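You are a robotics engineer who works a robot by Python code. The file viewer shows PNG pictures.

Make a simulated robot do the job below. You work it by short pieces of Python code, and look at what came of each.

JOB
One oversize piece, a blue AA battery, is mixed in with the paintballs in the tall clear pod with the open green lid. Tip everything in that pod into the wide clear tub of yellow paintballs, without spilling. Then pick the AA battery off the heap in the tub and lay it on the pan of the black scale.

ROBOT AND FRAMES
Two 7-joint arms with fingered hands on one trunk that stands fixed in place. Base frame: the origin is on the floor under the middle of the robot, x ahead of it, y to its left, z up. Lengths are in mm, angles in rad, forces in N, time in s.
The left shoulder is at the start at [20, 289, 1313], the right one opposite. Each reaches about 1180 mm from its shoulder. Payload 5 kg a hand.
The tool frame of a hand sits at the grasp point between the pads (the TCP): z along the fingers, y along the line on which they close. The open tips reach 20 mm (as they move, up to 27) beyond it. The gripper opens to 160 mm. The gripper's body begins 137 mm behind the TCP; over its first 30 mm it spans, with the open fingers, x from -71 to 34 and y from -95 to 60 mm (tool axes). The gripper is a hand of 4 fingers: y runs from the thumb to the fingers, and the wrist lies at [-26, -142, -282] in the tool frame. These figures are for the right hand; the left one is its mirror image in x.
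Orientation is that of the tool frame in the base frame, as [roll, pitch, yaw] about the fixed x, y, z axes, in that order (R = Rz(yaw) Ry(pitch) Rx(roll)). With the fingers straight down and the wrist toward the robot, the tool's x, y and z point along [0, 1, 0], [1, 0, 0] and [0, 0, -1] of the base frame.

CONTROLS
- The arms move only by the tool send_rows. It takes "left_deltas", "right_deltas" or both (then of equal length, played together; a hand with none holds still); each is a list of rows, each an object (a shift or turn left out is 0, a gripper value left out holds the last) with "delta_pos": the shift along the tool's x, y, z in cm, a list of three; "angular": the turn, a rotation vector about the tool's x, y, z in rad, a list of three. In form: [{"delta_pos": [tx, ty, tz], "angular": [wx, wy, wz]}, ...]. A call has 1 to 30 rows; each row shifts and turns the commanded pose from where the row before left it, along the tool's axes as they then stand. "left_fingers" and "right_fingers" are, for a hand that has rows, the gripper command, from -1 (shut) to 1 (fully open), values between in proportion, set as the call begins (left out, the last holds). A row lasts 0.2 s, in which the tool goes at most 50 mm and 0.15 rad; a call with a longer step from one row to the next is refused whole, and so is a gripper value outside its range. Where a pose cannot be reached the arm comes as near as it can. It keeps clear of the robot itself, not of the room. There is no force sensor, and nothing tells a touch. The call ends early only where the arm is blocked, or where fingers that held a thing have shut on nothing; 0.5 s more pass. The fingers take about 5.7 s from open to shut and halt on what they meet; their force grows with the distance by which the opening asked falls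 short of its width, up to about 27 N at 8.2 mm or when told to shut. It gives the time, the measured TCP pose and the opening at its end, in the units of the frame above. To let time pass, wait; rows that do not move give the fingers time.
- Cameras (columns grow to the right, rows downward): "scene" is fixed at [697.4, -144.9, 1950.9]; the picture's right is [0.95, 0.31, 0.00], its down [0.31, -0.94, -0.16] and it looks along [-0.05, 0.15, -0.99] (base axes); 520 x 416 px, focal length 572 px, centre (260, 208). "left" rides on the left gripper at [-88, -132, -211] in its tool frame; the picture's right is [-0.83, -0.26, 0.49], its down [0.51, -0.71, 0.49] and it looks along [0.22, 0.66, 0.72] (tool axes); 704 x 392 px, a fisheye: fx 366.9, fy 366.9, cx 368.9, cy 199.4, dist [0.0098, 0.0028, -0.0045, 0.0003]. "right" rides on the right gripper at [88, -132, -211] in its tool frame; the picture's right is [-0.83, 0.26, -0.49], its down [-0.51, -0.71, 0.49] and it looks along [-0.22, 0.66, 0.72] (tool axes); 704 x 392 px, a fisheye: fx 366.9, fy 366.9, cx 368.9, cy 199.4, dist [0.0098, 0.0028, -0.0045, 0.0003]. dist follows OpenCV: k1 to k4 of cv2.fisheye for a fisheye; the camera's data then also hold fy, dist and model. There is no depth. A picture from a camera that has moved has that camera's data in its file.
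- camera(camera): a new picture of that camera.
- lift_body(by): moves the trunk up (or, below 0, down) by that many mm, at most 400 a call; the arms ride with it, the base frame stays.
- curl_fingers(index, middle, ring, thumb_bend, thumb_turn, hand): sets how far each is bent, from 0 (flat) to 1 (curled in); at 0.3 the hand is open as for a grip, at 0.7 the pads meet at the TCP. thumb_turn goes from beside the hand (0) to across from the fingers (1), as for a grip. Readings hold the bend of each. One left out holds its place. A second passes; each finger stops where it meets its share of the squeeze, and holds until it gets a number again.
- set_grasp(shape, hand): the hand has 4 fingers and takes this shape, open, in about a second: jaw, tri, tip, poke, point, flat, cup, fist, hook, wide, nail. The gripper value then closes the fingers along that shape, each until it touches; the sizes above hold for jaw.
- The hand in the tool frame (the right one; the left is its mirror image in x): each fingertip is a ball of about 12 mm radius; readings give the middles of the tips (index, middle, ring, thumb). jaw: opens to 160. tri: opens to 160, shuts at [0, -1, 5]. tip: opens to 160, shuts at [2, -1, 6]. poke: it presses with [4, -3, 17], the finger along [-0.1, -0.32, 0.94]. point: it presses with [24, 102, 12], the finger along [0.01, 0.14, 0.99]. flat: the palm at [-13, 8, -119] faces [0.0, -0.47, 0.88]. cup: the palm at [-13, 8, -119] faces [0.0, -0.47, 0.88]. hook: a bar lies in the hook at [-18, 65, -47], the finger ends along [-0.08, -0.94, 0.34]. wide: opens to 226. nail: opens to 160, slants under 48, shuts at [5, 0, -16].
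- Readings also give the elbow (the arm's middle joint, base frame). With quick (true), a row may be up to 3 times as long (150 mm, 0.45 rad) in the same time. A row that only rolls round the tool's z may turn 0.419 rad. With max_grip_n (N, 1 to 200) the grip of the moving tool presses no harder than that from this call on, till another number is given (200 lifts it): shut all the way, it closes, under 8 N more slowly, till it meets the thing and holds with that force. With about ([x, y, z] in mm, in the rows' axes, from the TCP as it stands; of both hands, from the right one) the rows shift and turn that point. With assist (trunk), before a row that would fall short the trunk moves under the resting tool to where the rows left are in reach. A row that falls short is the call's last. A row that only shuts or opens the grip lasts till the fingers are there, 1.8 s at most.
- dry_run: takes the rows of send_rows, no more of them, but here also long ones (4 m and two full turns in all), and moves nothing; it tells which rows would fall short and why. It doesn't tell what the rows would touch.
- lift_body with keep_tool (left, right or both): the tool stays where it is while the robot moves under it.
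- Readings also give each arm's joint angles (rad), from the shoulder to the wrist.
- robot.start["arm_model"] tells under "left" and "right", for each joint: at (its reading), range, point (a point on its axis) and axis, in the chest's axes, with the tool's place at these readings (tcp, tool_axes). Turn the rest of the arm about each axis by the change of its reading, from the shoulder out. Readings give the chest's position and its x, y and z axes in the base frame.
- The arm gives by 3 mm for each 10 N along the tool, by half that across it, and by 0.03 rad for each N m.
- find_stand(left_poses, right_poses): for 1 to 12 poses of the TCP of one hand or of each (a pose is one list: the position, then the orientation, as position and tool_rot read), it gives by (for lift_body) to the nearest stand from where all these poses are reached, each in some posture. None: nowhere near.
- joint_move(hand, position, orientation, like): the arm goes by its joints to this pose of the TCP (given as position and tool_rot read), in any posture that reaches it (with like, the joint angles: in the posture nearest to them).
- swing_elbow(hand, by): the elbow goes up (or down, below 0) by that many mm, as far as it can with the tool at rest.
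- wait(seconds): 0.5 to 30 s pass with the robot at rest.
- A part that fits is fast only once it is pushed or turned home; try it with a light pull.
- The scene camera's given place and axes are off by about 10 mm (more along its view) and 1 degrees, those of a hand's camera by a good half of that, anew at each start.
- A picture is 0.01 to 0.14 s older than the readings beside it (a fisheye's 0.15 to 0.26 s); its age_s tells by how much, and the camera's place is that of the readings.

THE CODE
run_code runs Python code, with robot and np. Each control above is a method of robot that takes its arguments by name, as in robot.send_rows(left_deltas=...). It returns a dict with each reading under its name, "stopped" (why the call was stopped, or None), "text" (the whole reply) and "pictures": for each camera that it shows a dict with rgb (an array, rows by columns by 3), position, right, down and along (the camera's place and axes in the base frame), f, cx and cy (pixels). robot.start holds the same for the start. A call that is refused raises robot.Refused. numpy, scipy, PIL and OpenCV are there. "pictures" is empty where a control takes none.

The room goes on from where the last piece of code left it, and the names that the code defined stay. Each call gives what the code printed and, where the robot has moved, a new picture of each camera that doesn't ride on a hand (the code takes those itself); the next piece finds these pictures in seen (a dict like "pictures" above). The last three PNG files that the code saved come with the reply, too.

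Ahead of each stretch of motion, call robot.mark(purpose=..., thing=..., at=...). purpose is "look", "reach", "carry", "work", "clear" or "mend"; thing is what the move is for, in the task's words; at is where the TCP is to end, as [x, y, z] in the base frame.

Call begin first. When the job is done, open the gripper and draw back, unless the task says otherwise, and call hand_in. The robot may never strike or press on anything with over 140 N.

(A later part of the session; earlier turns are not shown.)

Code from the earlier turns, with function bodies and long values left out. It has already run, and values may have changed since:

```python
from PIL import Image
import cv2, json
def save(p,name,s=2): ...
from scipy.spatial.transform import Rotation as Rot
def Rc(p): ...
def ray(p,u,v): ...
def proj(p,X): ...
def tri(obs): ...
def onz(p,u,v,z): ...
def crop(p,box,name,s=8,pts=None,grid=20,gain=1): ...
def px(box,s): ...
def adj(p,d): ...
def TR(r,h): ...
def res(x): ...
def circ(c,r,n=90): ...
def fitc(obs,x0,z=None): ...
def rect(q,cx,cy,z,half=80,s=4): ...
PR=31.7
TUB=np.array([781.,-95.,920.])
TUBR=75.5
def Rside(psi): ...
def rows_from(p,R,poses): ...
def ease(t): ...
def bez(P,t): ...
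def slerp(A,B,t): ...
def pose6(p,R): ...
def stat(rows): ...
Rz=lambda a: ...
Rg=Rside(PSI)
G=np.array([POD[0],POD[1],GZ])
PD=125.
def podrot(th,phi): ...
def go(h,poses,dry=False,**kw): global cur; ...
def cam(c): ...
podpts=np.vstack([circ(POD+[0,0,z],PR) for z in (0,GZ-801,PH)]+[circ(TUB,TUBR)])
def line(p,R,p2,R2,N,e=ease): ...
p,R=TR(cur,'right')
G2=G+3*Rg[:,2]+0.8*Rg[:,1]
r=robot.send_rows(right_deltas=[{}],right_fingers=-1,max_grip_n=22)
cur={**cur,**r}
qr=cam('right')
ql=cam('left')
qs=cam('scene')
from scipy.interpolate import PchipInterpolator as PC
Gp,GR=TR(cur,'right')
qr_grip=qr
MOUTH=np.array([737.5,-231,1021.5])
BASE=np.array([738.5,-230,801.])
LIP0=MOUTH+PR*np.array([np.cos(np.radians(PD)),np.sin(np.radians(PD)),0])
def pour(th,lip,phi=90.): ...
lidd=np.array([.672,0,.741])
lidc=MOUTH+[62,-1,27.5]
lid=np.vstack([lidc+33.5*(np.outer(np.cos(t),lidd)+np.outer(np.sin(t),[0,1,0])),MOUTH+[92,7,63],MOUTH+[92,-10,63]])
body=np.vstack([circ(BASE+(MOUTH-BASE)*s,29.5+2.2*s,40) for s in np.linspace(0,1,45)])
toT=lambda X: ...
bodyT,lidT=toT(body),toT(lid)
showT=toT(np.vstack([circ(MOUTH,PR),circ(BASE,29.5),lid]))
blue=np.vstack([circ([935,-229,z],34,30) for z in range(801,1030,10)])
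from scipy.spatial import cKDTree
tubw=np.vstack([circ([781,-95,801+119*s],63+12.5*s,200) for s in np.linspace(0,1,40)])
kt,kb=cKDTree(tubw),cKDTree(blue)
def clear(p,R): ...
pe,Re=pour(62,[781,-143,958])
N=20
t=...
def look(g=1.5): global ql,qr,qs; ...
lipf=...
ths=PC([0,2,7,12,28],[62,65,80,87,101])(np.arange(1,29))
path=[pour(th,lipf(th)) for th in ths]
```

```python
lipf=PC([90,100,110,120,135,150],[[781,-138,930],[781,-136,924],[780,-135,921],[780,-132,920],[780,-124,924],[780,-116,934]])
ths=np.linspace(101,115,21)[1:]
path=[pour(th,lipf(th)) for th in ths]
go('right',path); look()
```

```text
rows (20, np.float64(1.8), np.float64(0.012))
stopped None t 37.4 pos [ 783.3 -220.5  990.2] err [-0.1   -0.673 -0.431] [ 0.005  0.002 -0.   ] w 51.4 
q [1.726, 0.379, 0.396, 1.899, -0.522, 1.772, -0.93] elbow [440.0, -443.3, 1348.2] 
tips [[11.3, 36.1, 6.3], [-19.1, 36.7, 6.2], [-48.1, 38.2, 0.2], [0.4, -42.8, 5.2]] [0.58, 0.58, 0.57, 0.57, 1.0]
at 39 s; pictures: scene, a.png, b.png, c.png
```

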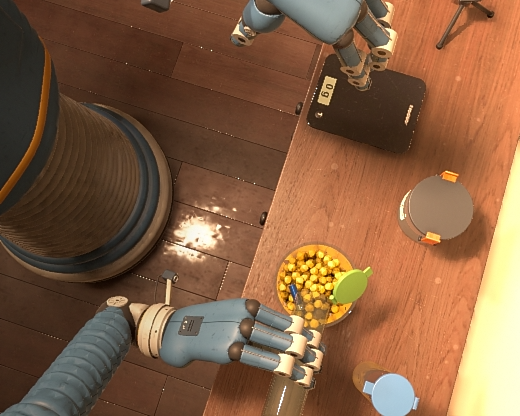

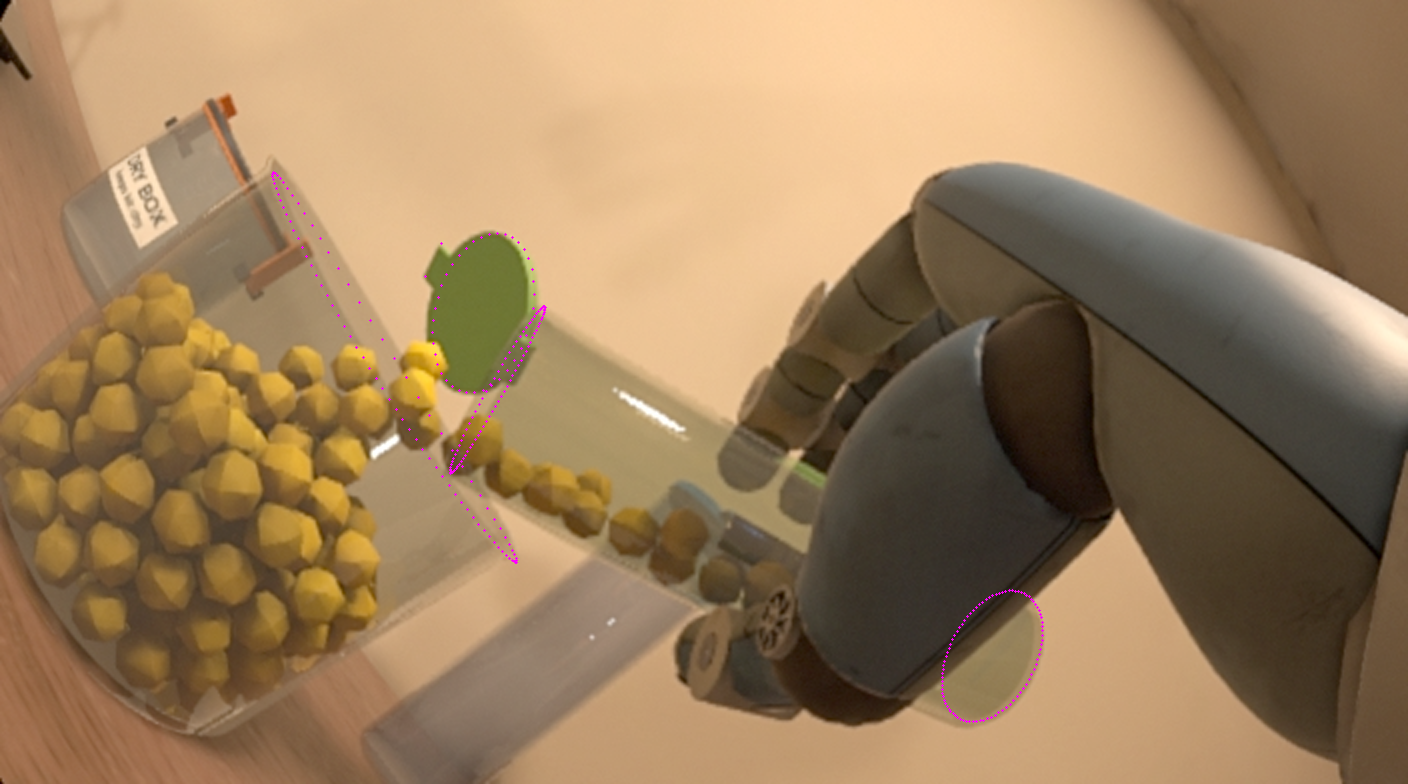

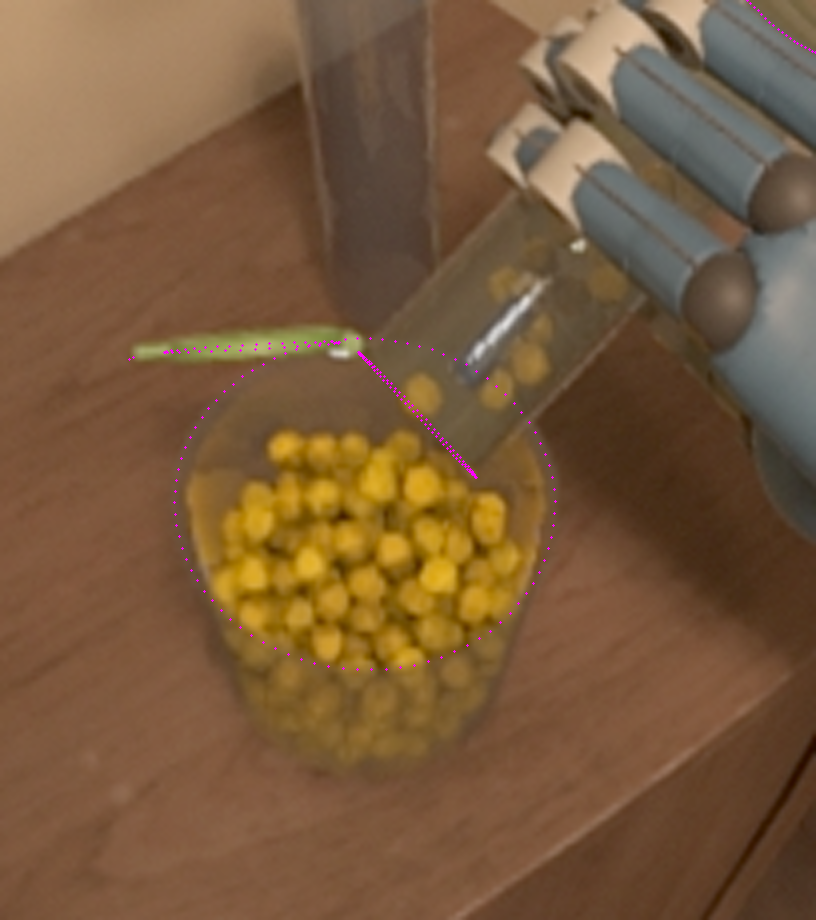

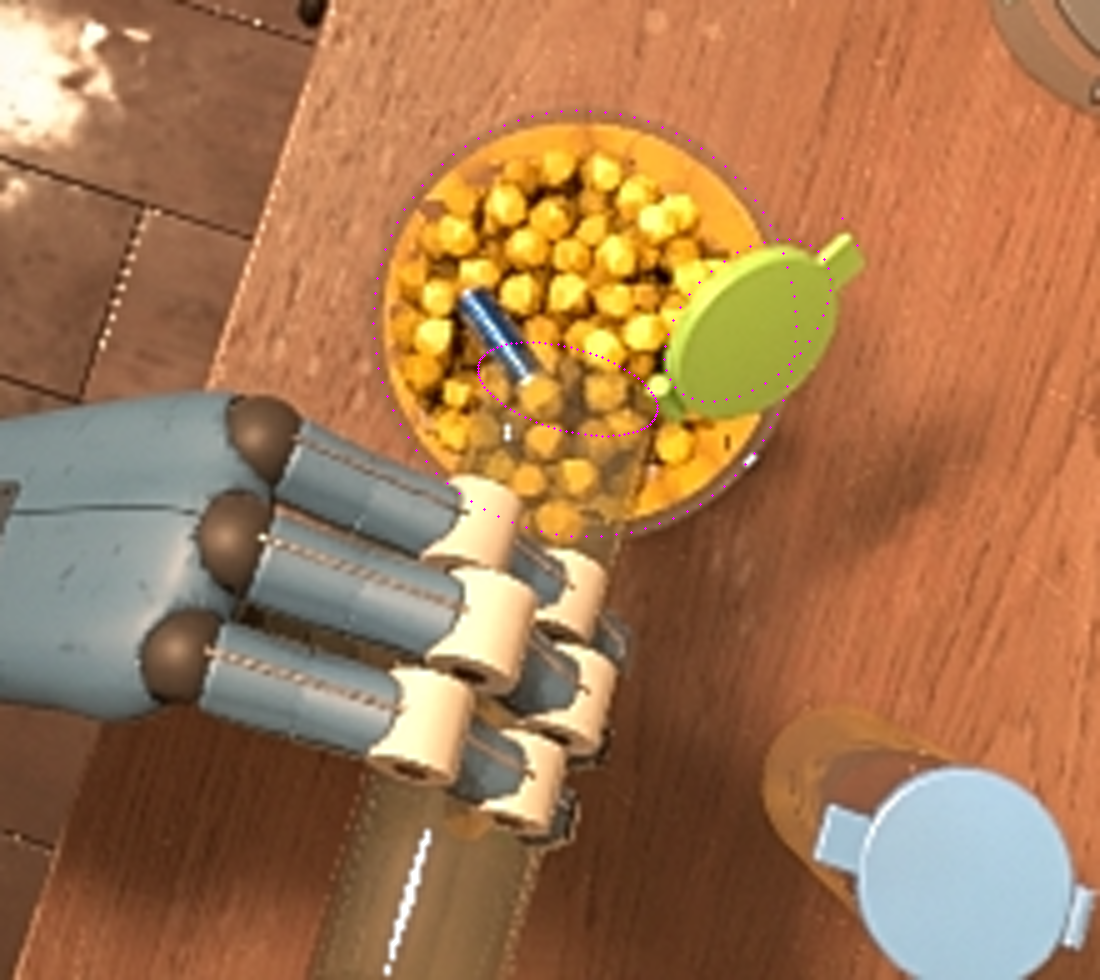

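```python
look()
```

```text
at 43 s; pictures: a.png, b.png, c.png
```

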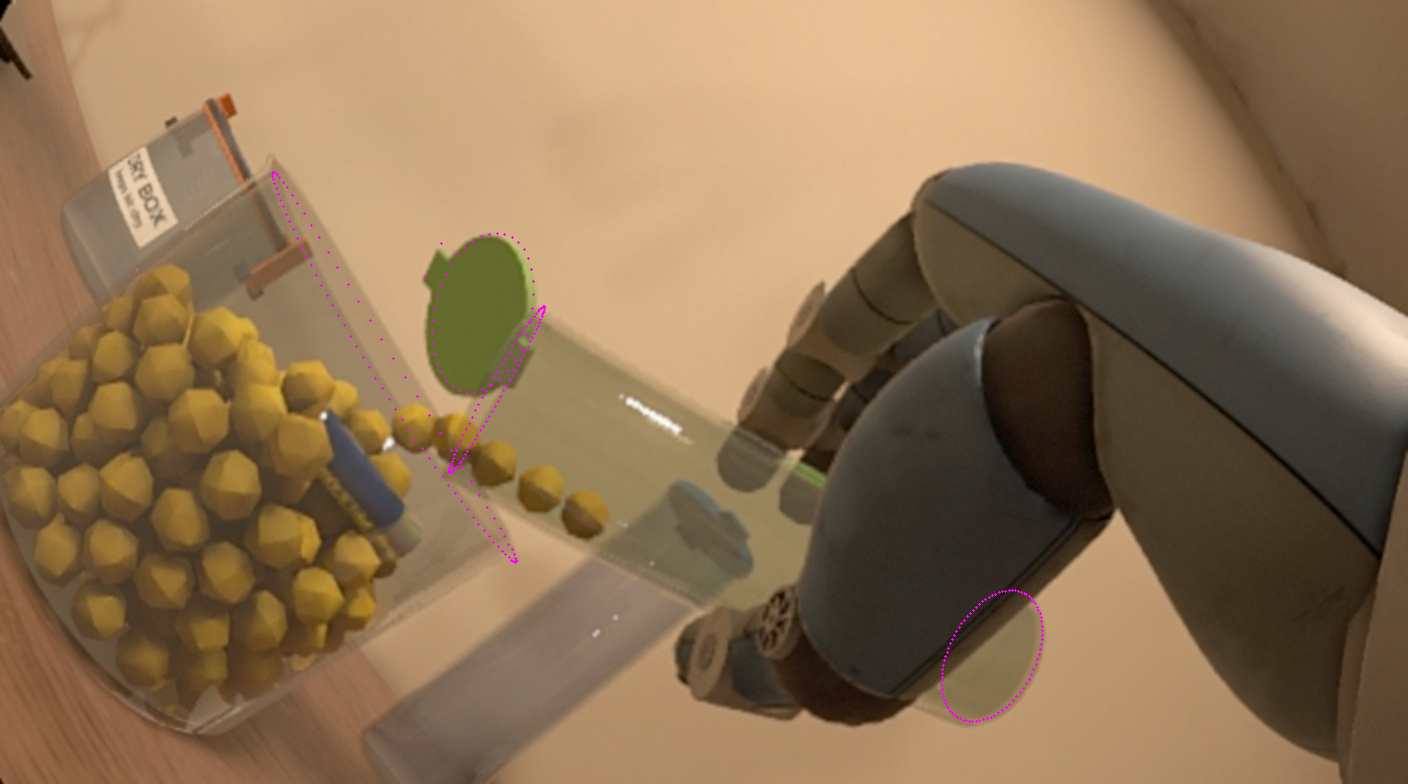

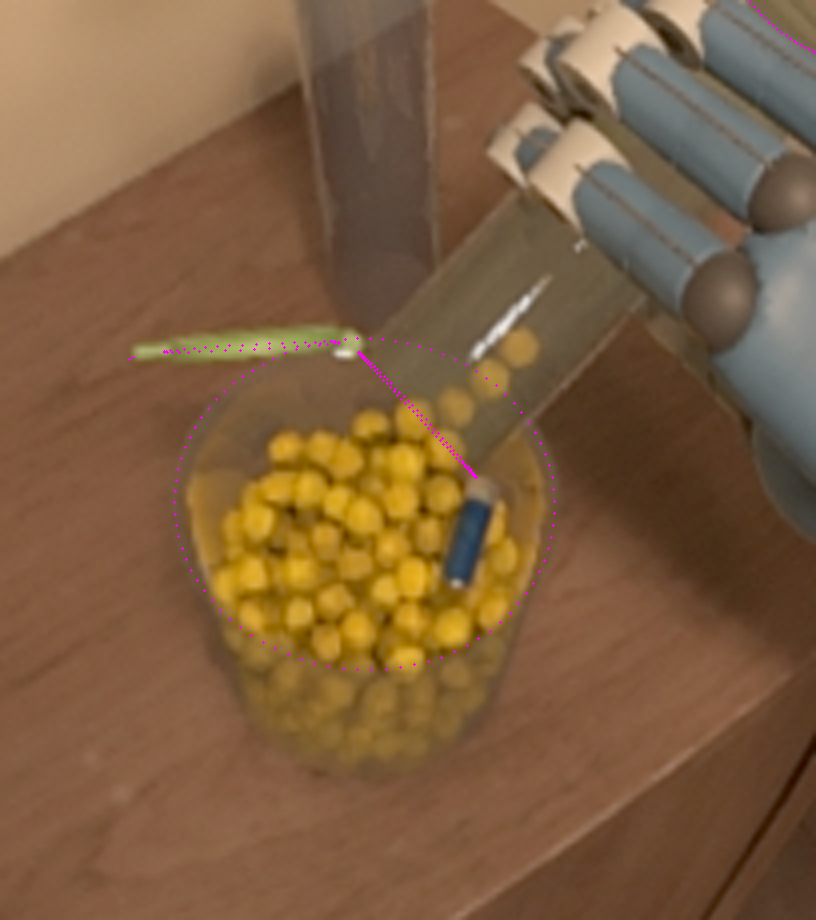

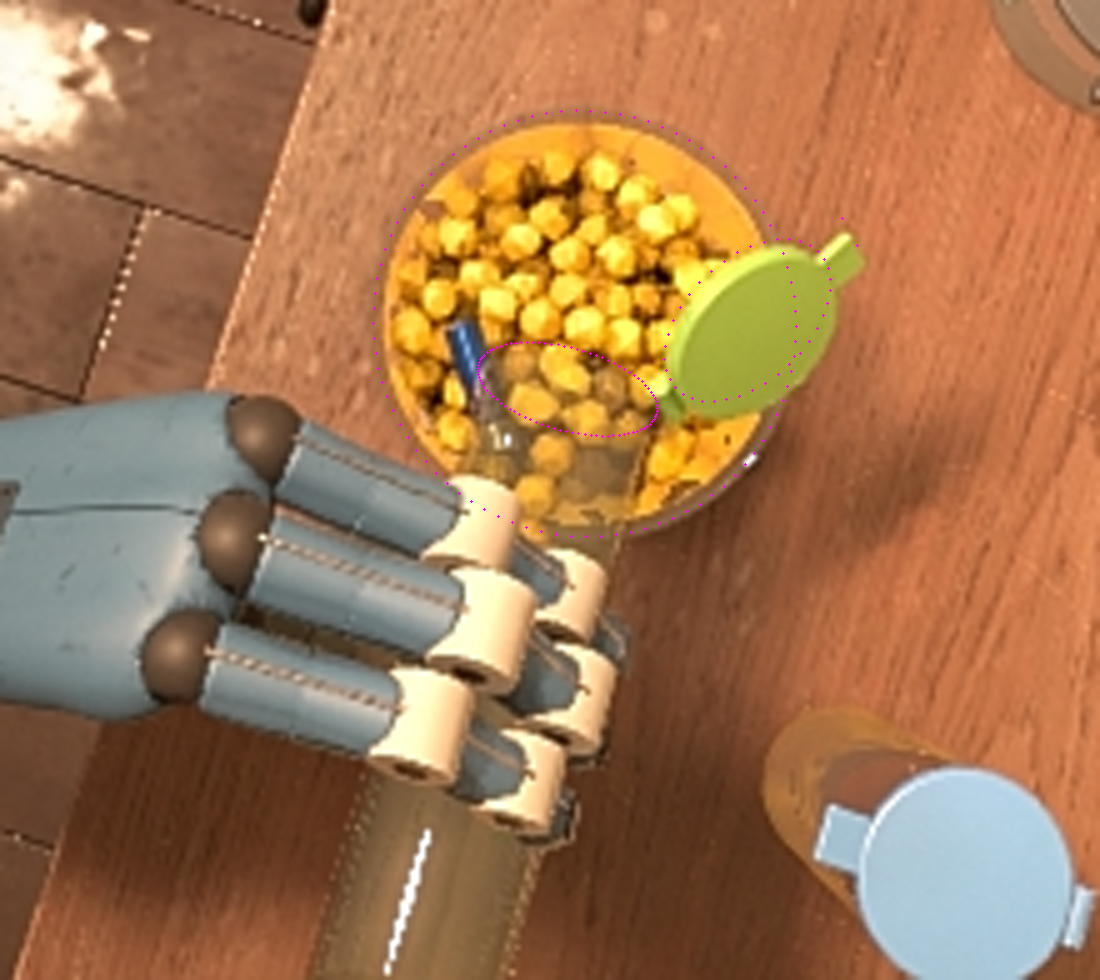

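```python
path=[]
for t in np.arange(1,19)/18:
    s=.5*t+.5*ease(t)
    th=115+15*s**1.5
    lip=bez([lipf(115),[784,-122,927],[789,-108,930]],s)
    path.append(pour(th,lip))
for k in path[2::3]: print(clear(*k))
assert min(clear(*k)[:4].min() for k in path)>10
go('right',path)
import time; time.sleep(1.0); look()
```

```text
[ 19.2  27.1  59.4  89.  120.9]
[ 24.2  27.6  57.6  87.6 123. ]
[ 30.4  27.4  56.5  85.8 125.2]
[ 37.   26.5  56.9  85.  127. ]
[ 43.1  25.6  58.6  85.7 128.3]
[ 45.7  25.   60.5  87.2 129.1]
rows (18, np.float64(4.2), np.float64(0.021))
stopped None t 49.9 pos [ 792.6 -172.7 1018. ] err [ 0.2    0.212 -2.192] [-0.002 -0.002 -0.001] w 50.4 
q [1.815, 0.262, 0.389, 1.93, -0.419, 1.723, -1.168] elbow [450.9, -389.9, 1388.3] 
tips [[10.9, 36.3, 7.4], [-19.2, 36.1, 5.7], [-48.1, 38.2, 0.2], [0.4, -42.8, 5.2]] [0.58, 0.58, 0.57, 0.57, 1.0]
at 50 s; pictures: scene, a.png, b.png, c.png
```

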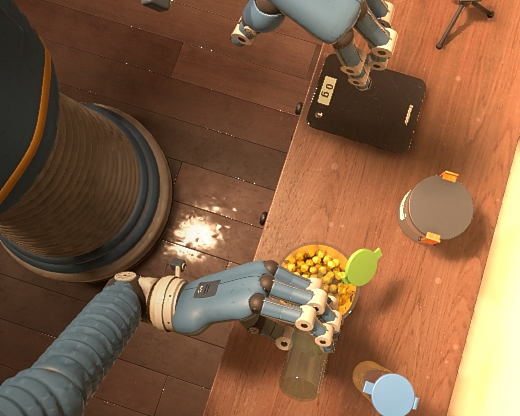

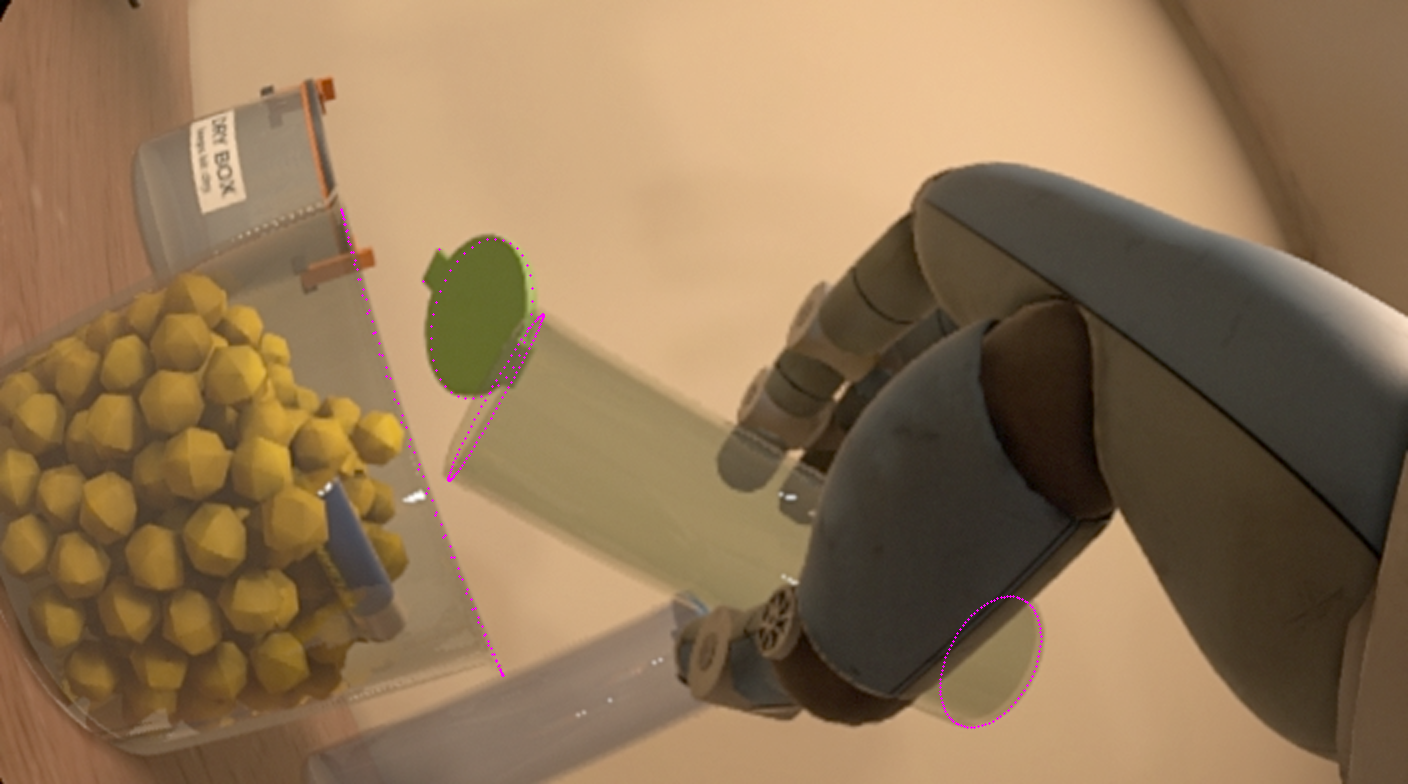

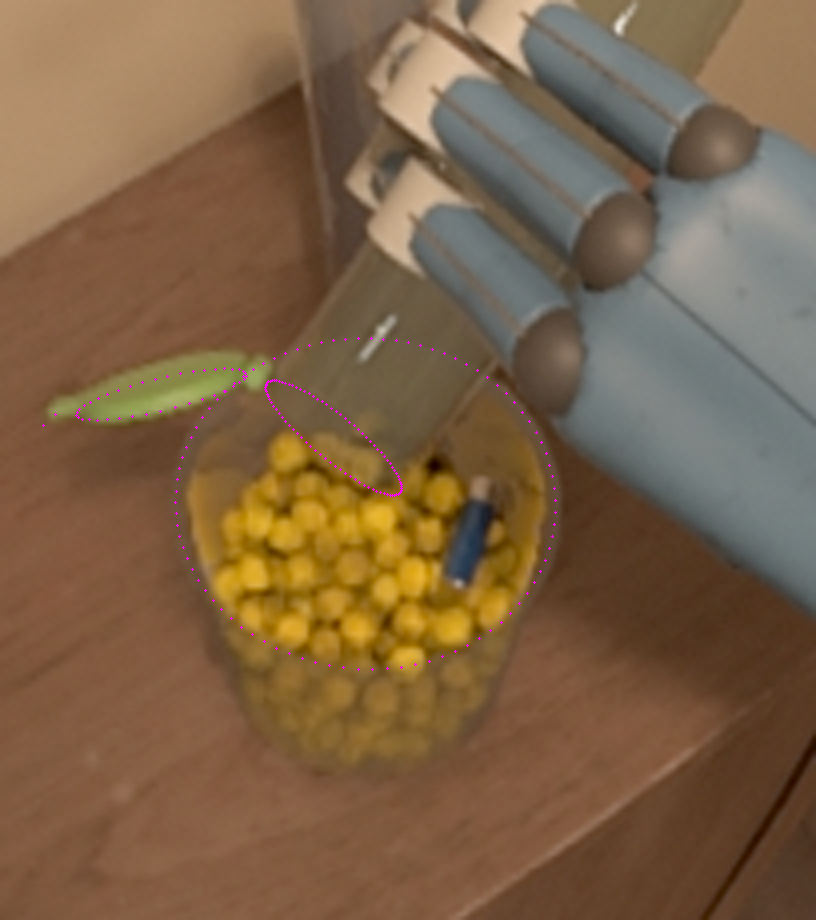

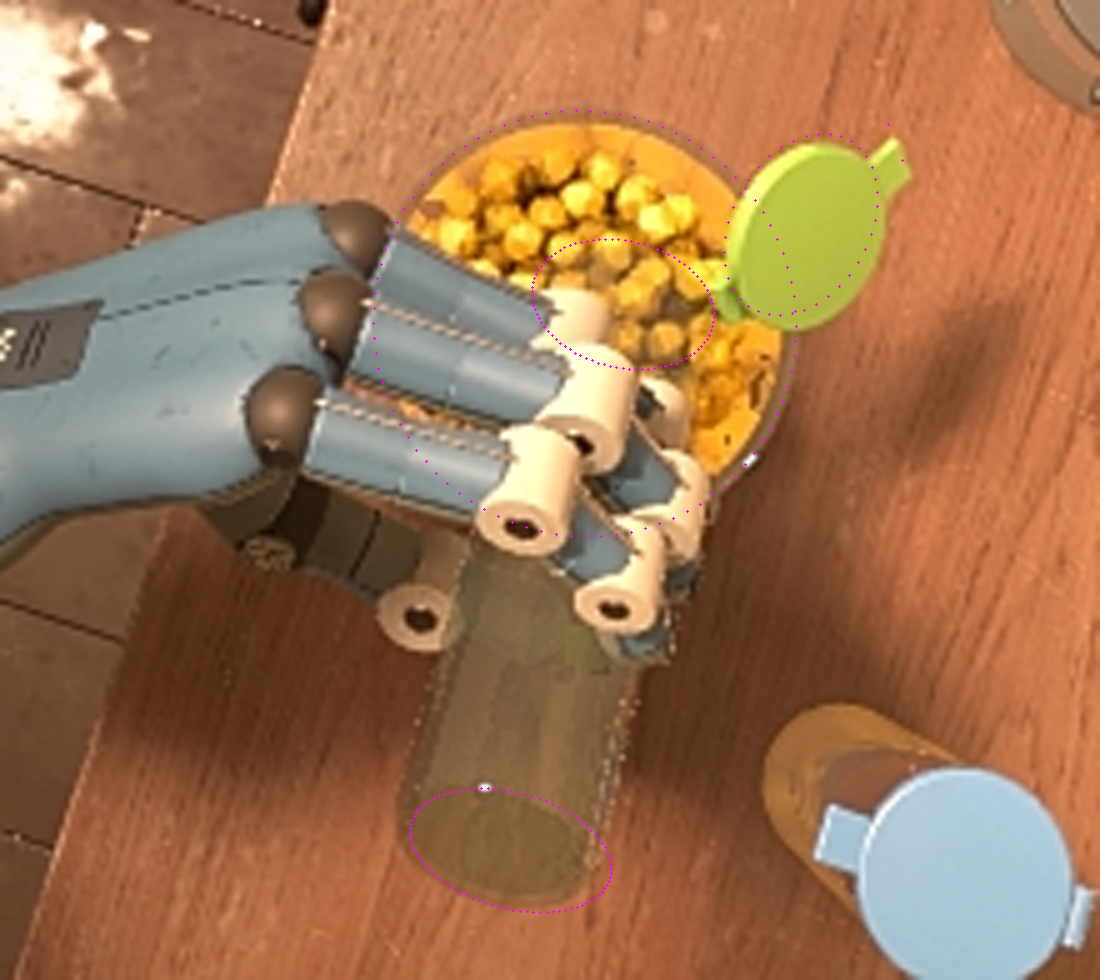

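```python
qr_side=qr
p,R=TR(cur,'right')
pend=Gp+[0,0,0.0]
N=28; path=[]
for t in np.arange(1,N+1)/N:
    u=min(1,t/.88); s=.35*u+.65*ease(u)
    pos=bez([p,p+[0,-75,10],pend+[25,-40,60],pend+[0,0,55],pend],.3*t+.7*ease(t))
    path.append((pos,podrot(130*(1-s),90+(PD-90)*ease(np.clip((s-.3)/.7,0,1)))@GR))
for k in path: print(k[0],clear(*k))
go('right',path,dry=True)
assert min(clear(*k)[:4].min() for k in path)>18
robot.mark(purpose='carry',thing='emptied pod, back to its place',at=list(map(float,pend)))
go('right',path); look()
crop(qr,(400,260,580,392),'b.png',6,None,grid=20,gain=1.5)
crop(qr_grip,(400,260,580,392),'c.png',6,None,grid=20,gain=1.5)
```

```text
[ 792.569 -176.638 1018.466] [ 46.1  27.6  59.   85.5 130. ]
[ 792.425 -181.846 1018.894] [ 47.2  33.7  59.8  84.3 134.1]
[ 792.091 -188.038 1019.107] [ 48.4  41.4  60.7  83.4 139.2]
[ 791.483 -194.906 1018.936] [ 50.2  50.4  61.5  83.1 145.2]
[ 790.53  -202.133 1018.235] [ 52.4  60.4  62.2  83.4 152. ]
[ 789.172 -209.41  1016.901] [ 55.1  71.2  62.5  84.3 159.4]
[ 787.373 -216.444 1014.878] [ 58.   82.5  62.3  86.  167.4]
[ 785.118 -222.974 1012.159] [ 61.2  94.1  61.6  88.3 175.9]
[ 782.421 -228.776 1008.781] [ 64.2 105.3  60.3  90.9 178.1]
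[ 779.318 -233.676 1004.818] [ 66.9 116.4  58.5  94.1 161.3]
[ 775.869 -237.554 1000.364] [ 69.  126.6  56.3  97.6 144.3]
[ 772.153 -240.351  995.527] [ 70.5 135.4  53.9 101.4 127.5]
[ 768.262 -242.065  990.412] [ 71.2 141.9  51.5 104.9 111.4]
[ 764.3   -242.75   985.112] [ 70.5 146.5  49.3 107.8  96.4]
[ 760.371 -242.513  979.7  ] [ 68.7 149.6  47.5 109.3  82.7]
[ 756.577 -241.5    974.226] [ 65.3 151.6  46.2 109.7  70.4]
[ 753.013 -239.89   968.716] [ 61.1 152.5  45.2 109.   59.6]
[ 749.758 -237.877  963.178] [ 56.3 152.3  44.6 108.6  50.4]
[ 746.876 -235.658  957.613] [ 51.5 150.8  44.  110.4  42.4]
[ 744.409 -233.419  952.018] [ 47.1 148.2  43.3 113.9  35.7]
[ 742.376 -231.32   946.406] [ 43.6 144.8  42.5 118.   29.8]
[ 740.776 -229.487  940.809] [ 40.7 140.6  41.6 122.6  24.7]
[ 739.583 -227.999  935.295] [ 38.6 136.1  40.5 114.4  20. ]
[ 738.755 -226.891  929.966] [ 37.3 131.7  39.6 106.7  15.6]
[ 738.233 -226.151  924.967] [ 36.7 127.1  38.7 101.5  11.2]
[ 737.948 -225.728  920.471] [ 36.3 122.8  38.2  98.9   6.7]
[ 737.826 -225.542  916.68 ] [ 36.1 119.2  38.2  96.8   2.9]
[ 737.8 -225.5  913.8] [ 36.1 116.5  38.4  95.2   0. ]
rows (28, np.float64(7.5), np.float64(0.138))
every row is in reach
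right fingertips at the last pose, as now bent (base frame): [[770.0, -240.0, 926.0], [770.0, -240.0, 896.0], [768.0, -246.0, 867.0], [704.0, -196.0, 915.0]]
rows (28, np.float64(7.5), np.float64(0.138))
stopped None t 56.4 pos [ 738.5 -225.8  915.3] err [ 0.7 -0.3  1.5] [ 0.002 -0.004  0.003] w 50.4 
q [1.424, 0.759, 0.665, 1.735, -0.976, 1.222, 1.054] elbow [352.9, -580.7, 1235.5] 
tips [[10.9, 36.3, 7.4], [-19.2, 36.1, 5.7], [-48.1, 38.2, 0.2], [0.4, -42.8, 5.2]] [0.58, 0.58, 0.57, 0.57, 1.0]
at 57 s; pictures: scene, a.png, b.png, c.png
```

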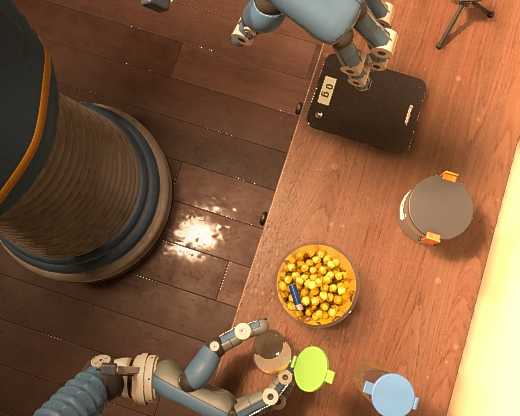

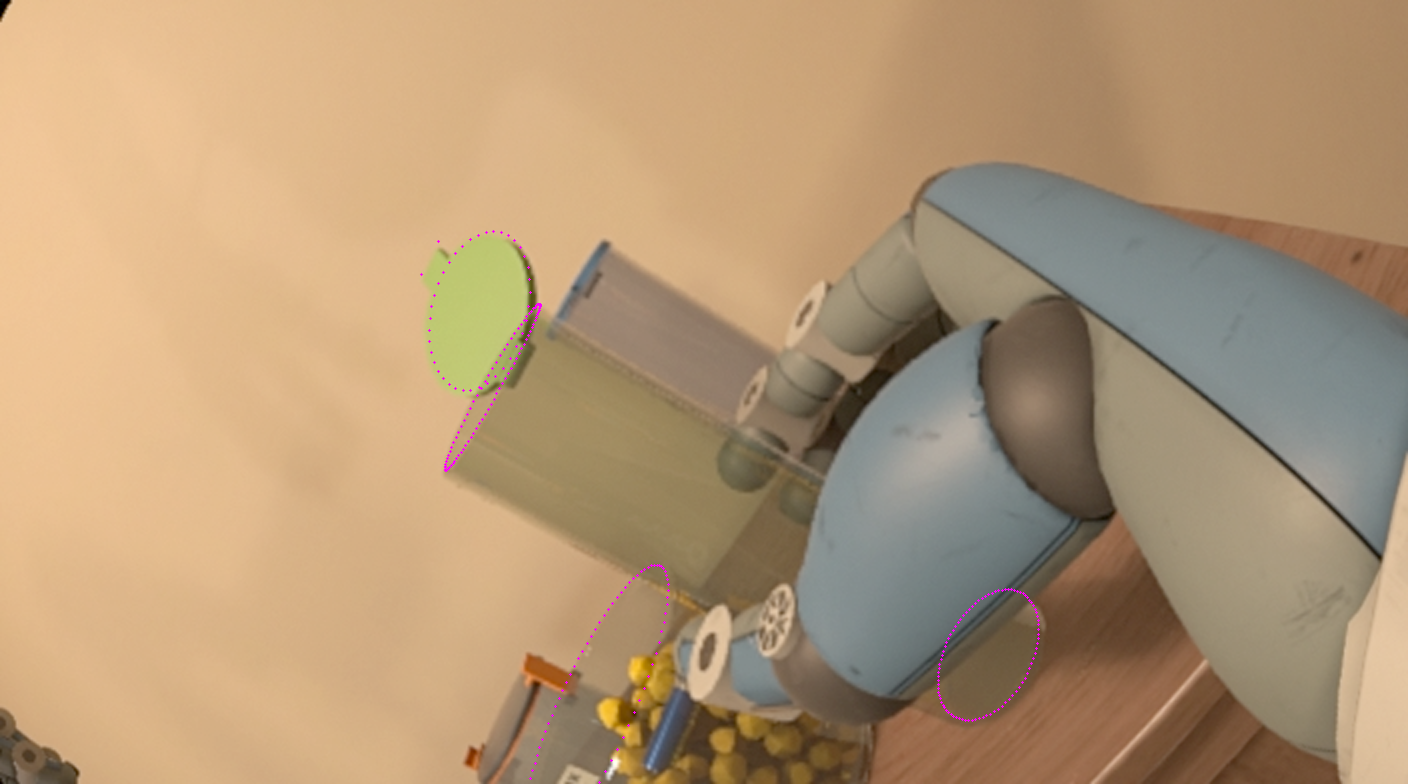

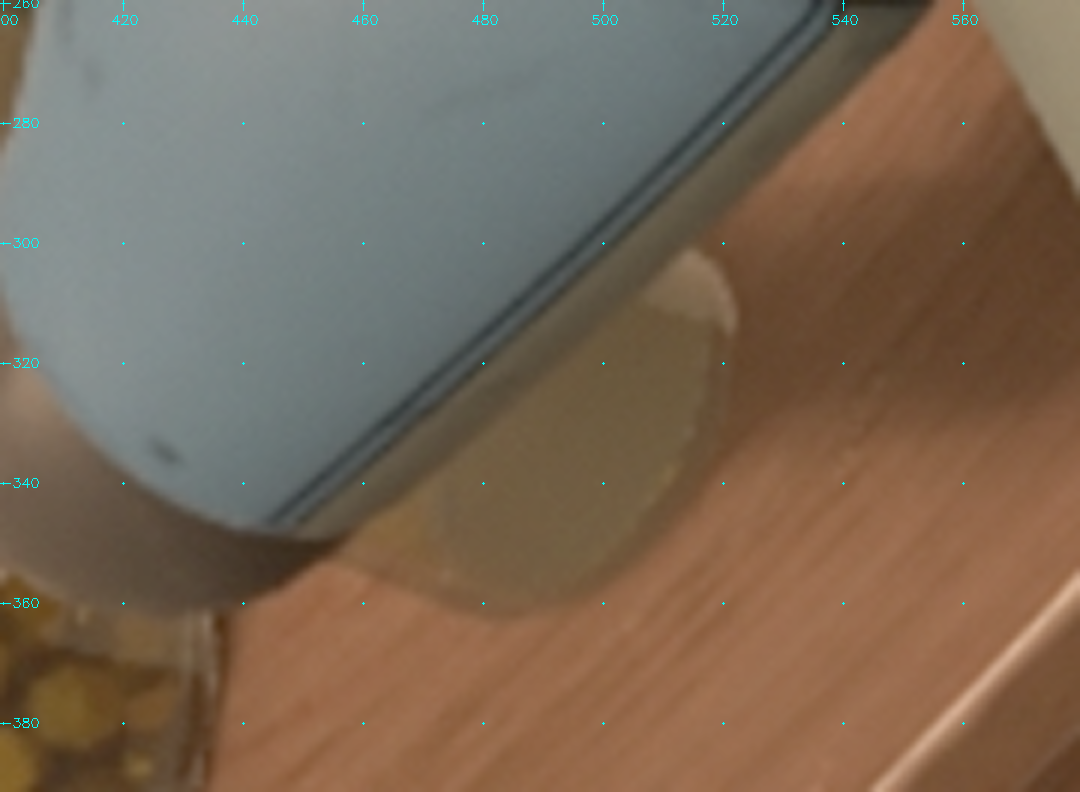

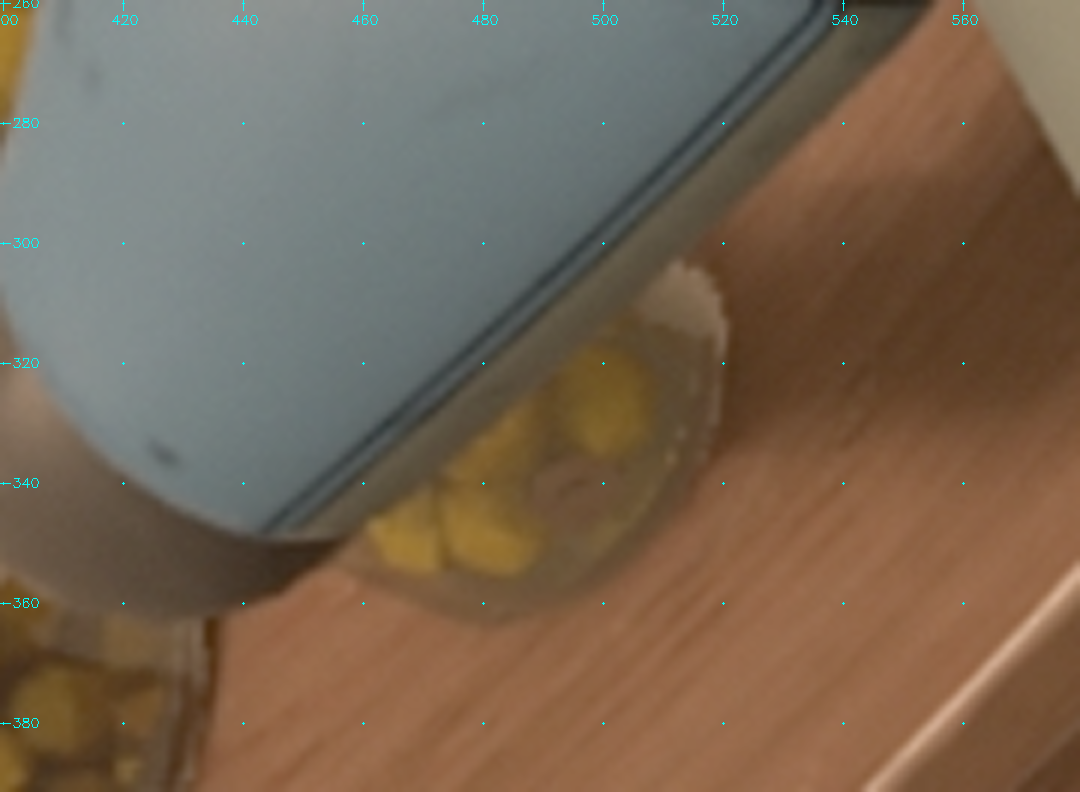

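```python
def avg(c,n=4):
    L=[cam(c) for i in range(n)]; q=dict(L[0]); q['rgb']=np.mean([l['rgb'] for l in L],0).round().astype(np.uint8); return q
qs,ql,qr=avg('scene'),avg('left'),avg('right')
crop(qs,(270,238,365,333),'a.png',10,grid=10)
crop(ql,(575,135,645,205),'b.png',12,grid=10,gain=1.5)
crop(qr,(290,322,360,392),'c1.png',10,grid=10,gain=1.5)
crop(qr_side,(130,205,250,345),'c2.png',5,grid=20,gain=1.5)
Image.fromarray(np.hstack([np.array(Image.open('c1.png')),np.array(Image.open('c2.png'))])).save('c.png')
import os; os.remove('c1.png'); os.remove('c2.png')
```

```text
at 57 s; pictures: a.png, b.png, c.png
```

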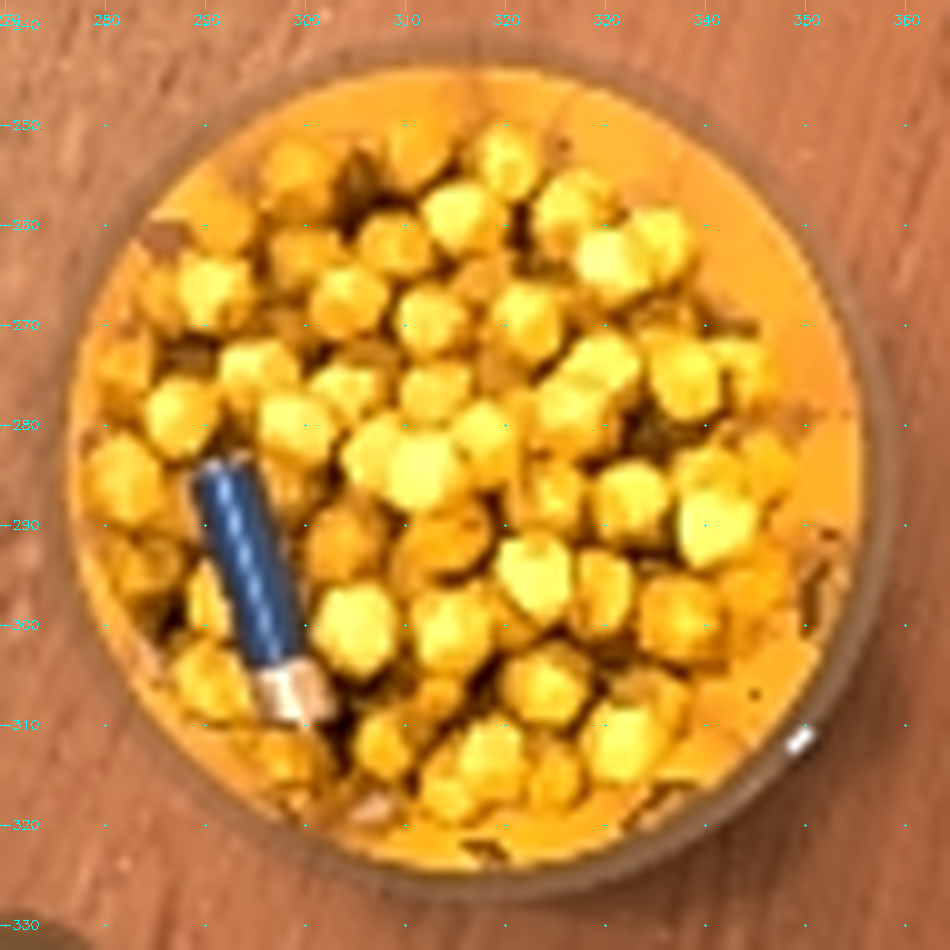

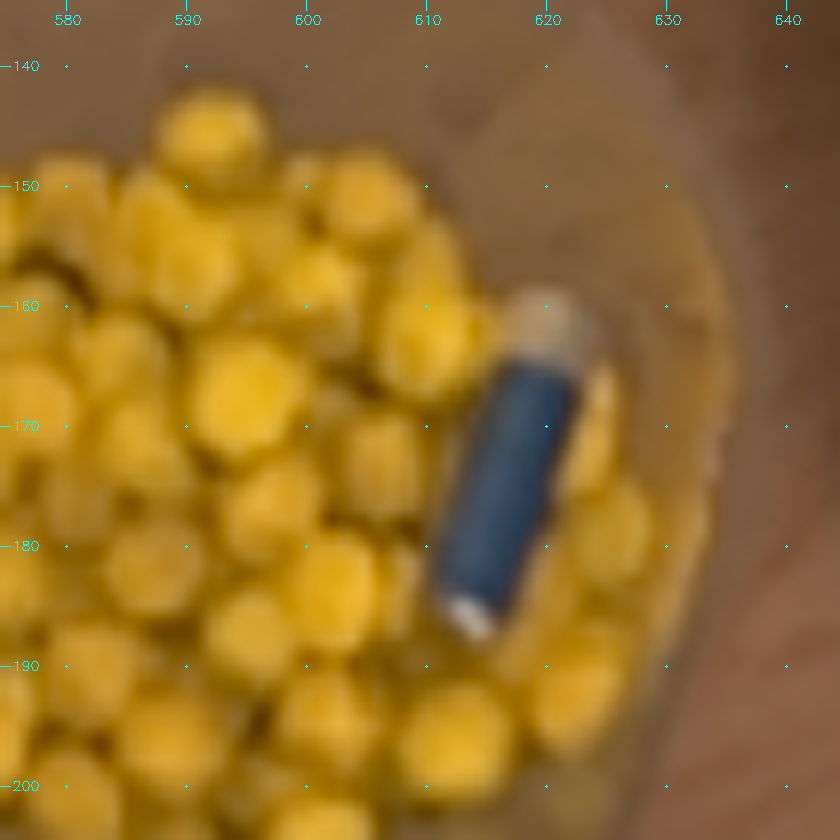

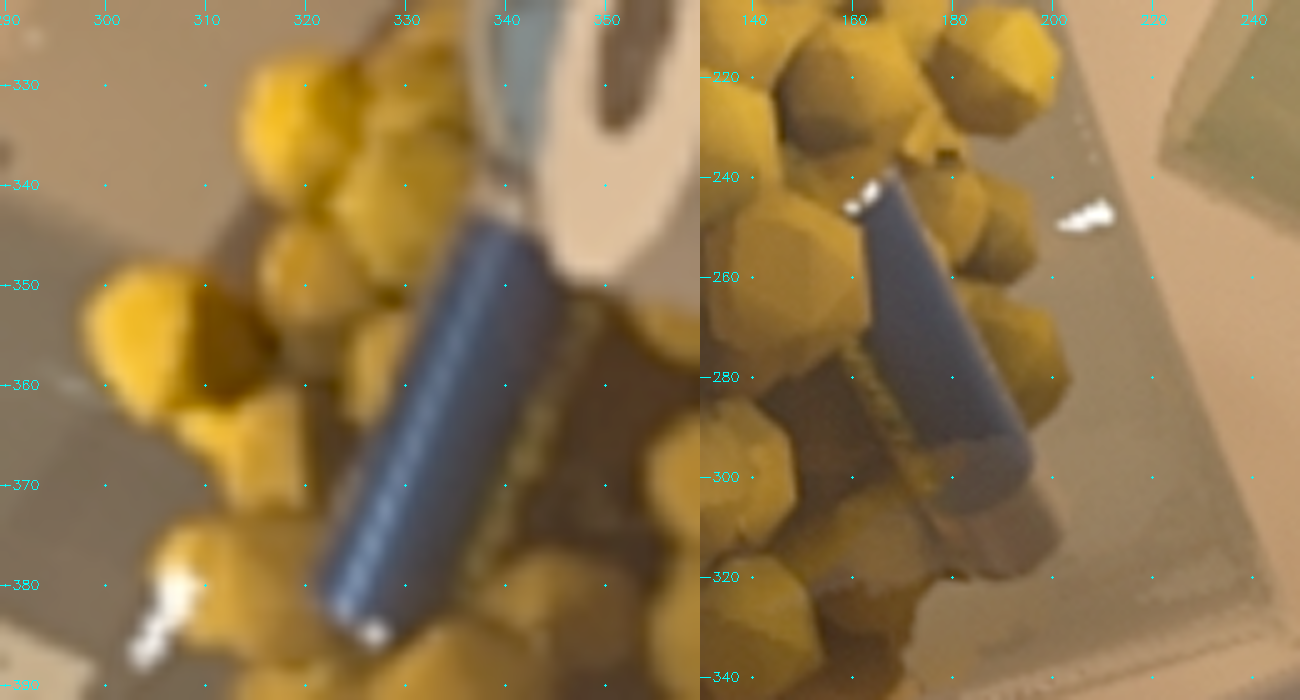

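```python
sa,la,ra,rb=px((270,238),10),px((575,135),12),px((290,322),10),px((130-140,205),5)
A=tri([(qs,*sa(225,468)),(ql,*la(472,612)),(qr,*ra(385,618)),(qr_side,*rb(850,210))]); print(A)
B=tri([(qs,*sa(283,666)),(ql,*la(543,385)),(qr,*ra(520,255)),(qr_side,*rb(975,485))]); print(B)
C=tri([(qs,*sa(298,720)),(ql,*la(553,325)),(qr_side,*rb(1005,548))]); print(C)
A,B,C=A[0],B[0],C[0]; print(np.linalg.norm(A-C),(A+C)/2,(C-A)/np.linalg.norm(A-C), 'dist from tub centre',np.linalg.norm(((A+C)/2-TUB)[:2]))
balls={'side':[(qs,*sa(355,628)),(ql,*la(435,342)),(qr_side,*rb(1005,352))],
'peak':[(qs,*sa(418,468)),(ql,*la(245,398)),(qr,*ra(175,335)),(qr_side,*rb(997,68))],
'low':[(qs,*sa(345,543)),(ql,*la(382,463))],
'endin':[(qs,*sa(297,427)),(ql,*la(328,590)),(qr,*ra(230,585)),(qr_side,*rb(850,90))],
'end':[(qs,*sa(182,414)),(ql,*la(455,742)),(qr_side,*rb(785,275))],
'out1':[(qs,*sa(128,480)),(ql,*la(578,688))],
'out2':[(qs,*sa(212,683)),(ql,*la(575,425))],
}
BL={}
for k,o in balls.items(): x=tri(o); BL[k]=x[0]; print(k,x)
im=rect(qs,781,-95,897,85,5)
def dr(P,col):
    for x,y,z in np.atleast_2d(P): cv2.circle(im,(int((85-(y+95))*5),int((85-(x-781))*5)),2,col,-1)
dr(circ(TUB,TUBR),(255,0,255)); dr(circ(TUB,71),(0,255,255)); dr([A,B,C],(255,0,0)); dr(list(BL.values()),(0,0,255))
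Image.fromarray(im).save('a.png')
```

```text
(array([ 740.278, -108.655,  892.093]), [0.7, 2.5, 2.2, 3.0])
(array([ 760.854, -138.359,  893.235]), [0.9, 1.9, 0.4, 2.4])
(array([ 767.021, -146.3  ,  893.046]), [1.3, 1.3, 2.5])
46.18631522007328 [ 753.65  -127.477  892.569] [ 0.579 -0.815  0.021] dist from tub centre 42.45975933922114
side (array([ 770.776, -126.702,  901.439]), [2.1, 1.9, 3.9])
peak (array([774.3  , -96.891, 910.304]), [1.7, 1.9, 4.4, 6.6])
low (array([ 765.331, -114.778,  892.798]), [0.5, 0.5])
endin (array([751.311, -94.913, 897.294]), [2.3, 0.8, 1.5, 3.5])
end (array([ 731.163, -104.321,  884.529]), [3.6, 3.2, 6.7])
out1 (array([ 724.051, -115.908,  891.619]), [0.5, 0.5])
out2 (array([ 752.631, -143.781,  889.834]), [3.4, 3.4])
at 57 s; pictures: a.png
```

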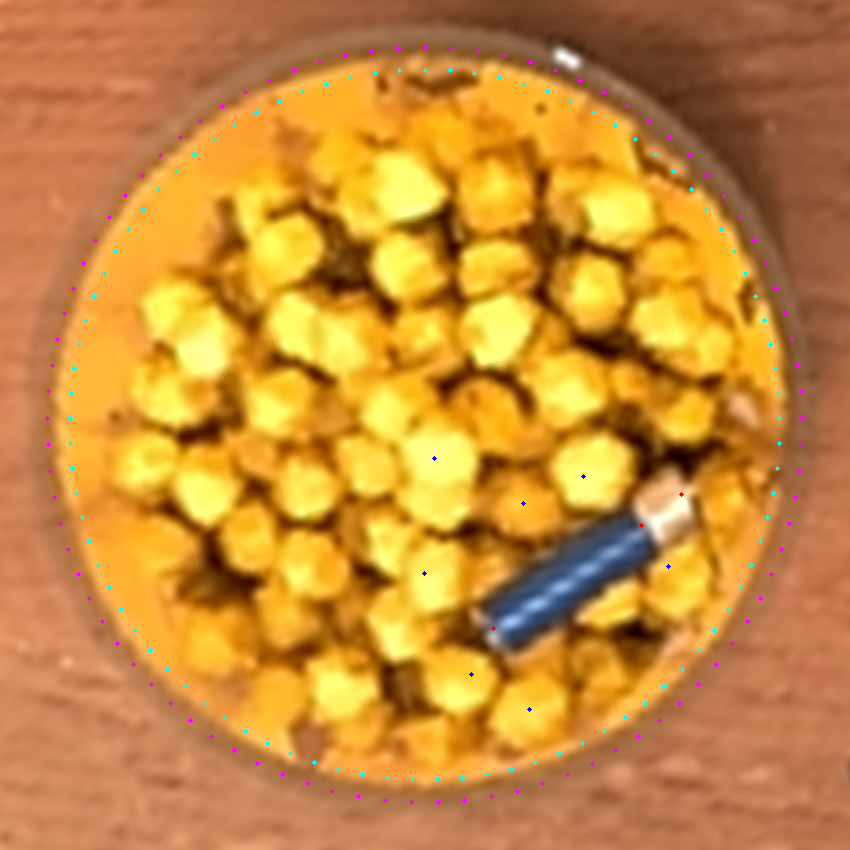

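```python
qs_b,ql_b,qr_b=qs,ql,qr
p,R=TR(cur,'right')
pr=p-125*Rg[:,2]+[-25,0,5]
ax=R@np.array([0,.45,.89]); ax/=np.linalg.norm(ax)
Rr=Rot.from_rotvec(-ax*np.radians(28)).as_matrix()@R
robot.mark(purpose='clear',thing='emptied pod',at=list(map(float,pr)))
go('right',[(p+[0,0,-1.3],R)]+[(p+[0,0,-1.3],R)]*4,fingers=0.45)
p,R=TR(cur,'right')
N=10
path=[(bez([p,p-80*Rg[:,2],pr],ease(t)),slerp(R,Rr,ease(max(0,(t-.3)/.7)))) for t in np.arange(1,N+1)/N]
assert cur['right_width']>80
go('right',path)
robot.mark(purpose='reach',thing='blue AA battery',at=[750.,-120.,906.])
r=robot.set_grasp(shape='tip',hand='left'); cur={**cur,**r}; print(r['text'])
qs,ql,qr=cam('scene'),cam('left'),cam('right')
crop(qr,(0,0,704,392),'a.png',2,None,grid=0,gain=1.5)
crop(ql,(0,0,704,392),'b.png',2,None,grid=0,gain=1.5)
```

```text
rows (5, np.float64(1.3), np.float64(0.0))
stopped None t 58.4 pos [ 737.2 -225.4  912.6] err [-1.3  0.4 -1.4] [-0.    -0.001  0.   ] w 116.0 
q [1.421, 0.757, 0.665, 1.731, -0.974, 1.222, 1.056] elbow [350.6, -579.7, 1232.9] 
tips [[10.7, 70.0, 6.3], [-18.8, 69.3, 5.2], [-48.0, 71.2, 1.0], [0.0, -71.6, 4.6]] [0.41, 0.41, 0.41, 0.41, 0.99]
rows (10, np.float64(21.2), np.float64(0.104))
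stopped None t 61.2 pos [ 640.3 -327.5  920. ] err [-1.503  0.694 -0.3  ] [-0.001  0.002  0.002] w 116.1 
q [1.522, 0.99, 0.457, 1.857, -1.244, 1.346, 0.684] elbow [276.5, -652.5, 1271.1] 
tips [[10.7, 70.0, 6.3], [-18.8, 69.3, 5.2], [-48.0, 71.2, 1.0], [0.0, -71.6, 4.6]] [0.41, 0.41, 0.41, 0.41, 0.99]
clock: 62.1
left_position: [644.2, 192.9, 1193.4]
left_tool_rot: [-3.141, -0.003, 1.572]
left_width: 154.3
left_shape: tip
left_bend: [0.31, 0.9, 0.94, 0.3, 0.97]
left_fingertips: [[-0.4, 87.7, 5.2], [15.3, -4.4, -65.9], [44.7, -11.1, -84.4], [-0.3, -92.3, 2.6]]
left_joint angles: [2.889, -0.138, 0.066, 2.054, 0.182, -0.18, -0.028]
left_elbow: [164.6, 227.1, 1732.3]
right_position: [640.6, -327.8, 920.2]
right_tool_rot: [2.031, -1.095, 2.073]
right_width: 116.1
right_shape: jaw
right_bend: [0.41, 0.41, 0.41, 0.41, 0.99]
right_fingertips: [[10.7, 70.0, 6.3], [-18.8, 69.3, 5.2], [-48.0, 71.2, 1.0], [0.0, -71.6, 4.6]]
right_joint angles: [1.524, 0.99, 0.457, 1.857, -1.243, 1.346, 0.686]
right_elbow: [276.5, -652.5, 1271.1]
trunk travel left (down, up): [-314.0, 376.0]
chest position: [8.4, -4.4, 1310.8]
chest axes: [[1.0, 0.0, -0.006], [0.0, 1.0, 0.0026], [0.006, -0.0026, 1.0]]
at 62 s; pictures: scene, a.png, b.png
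```

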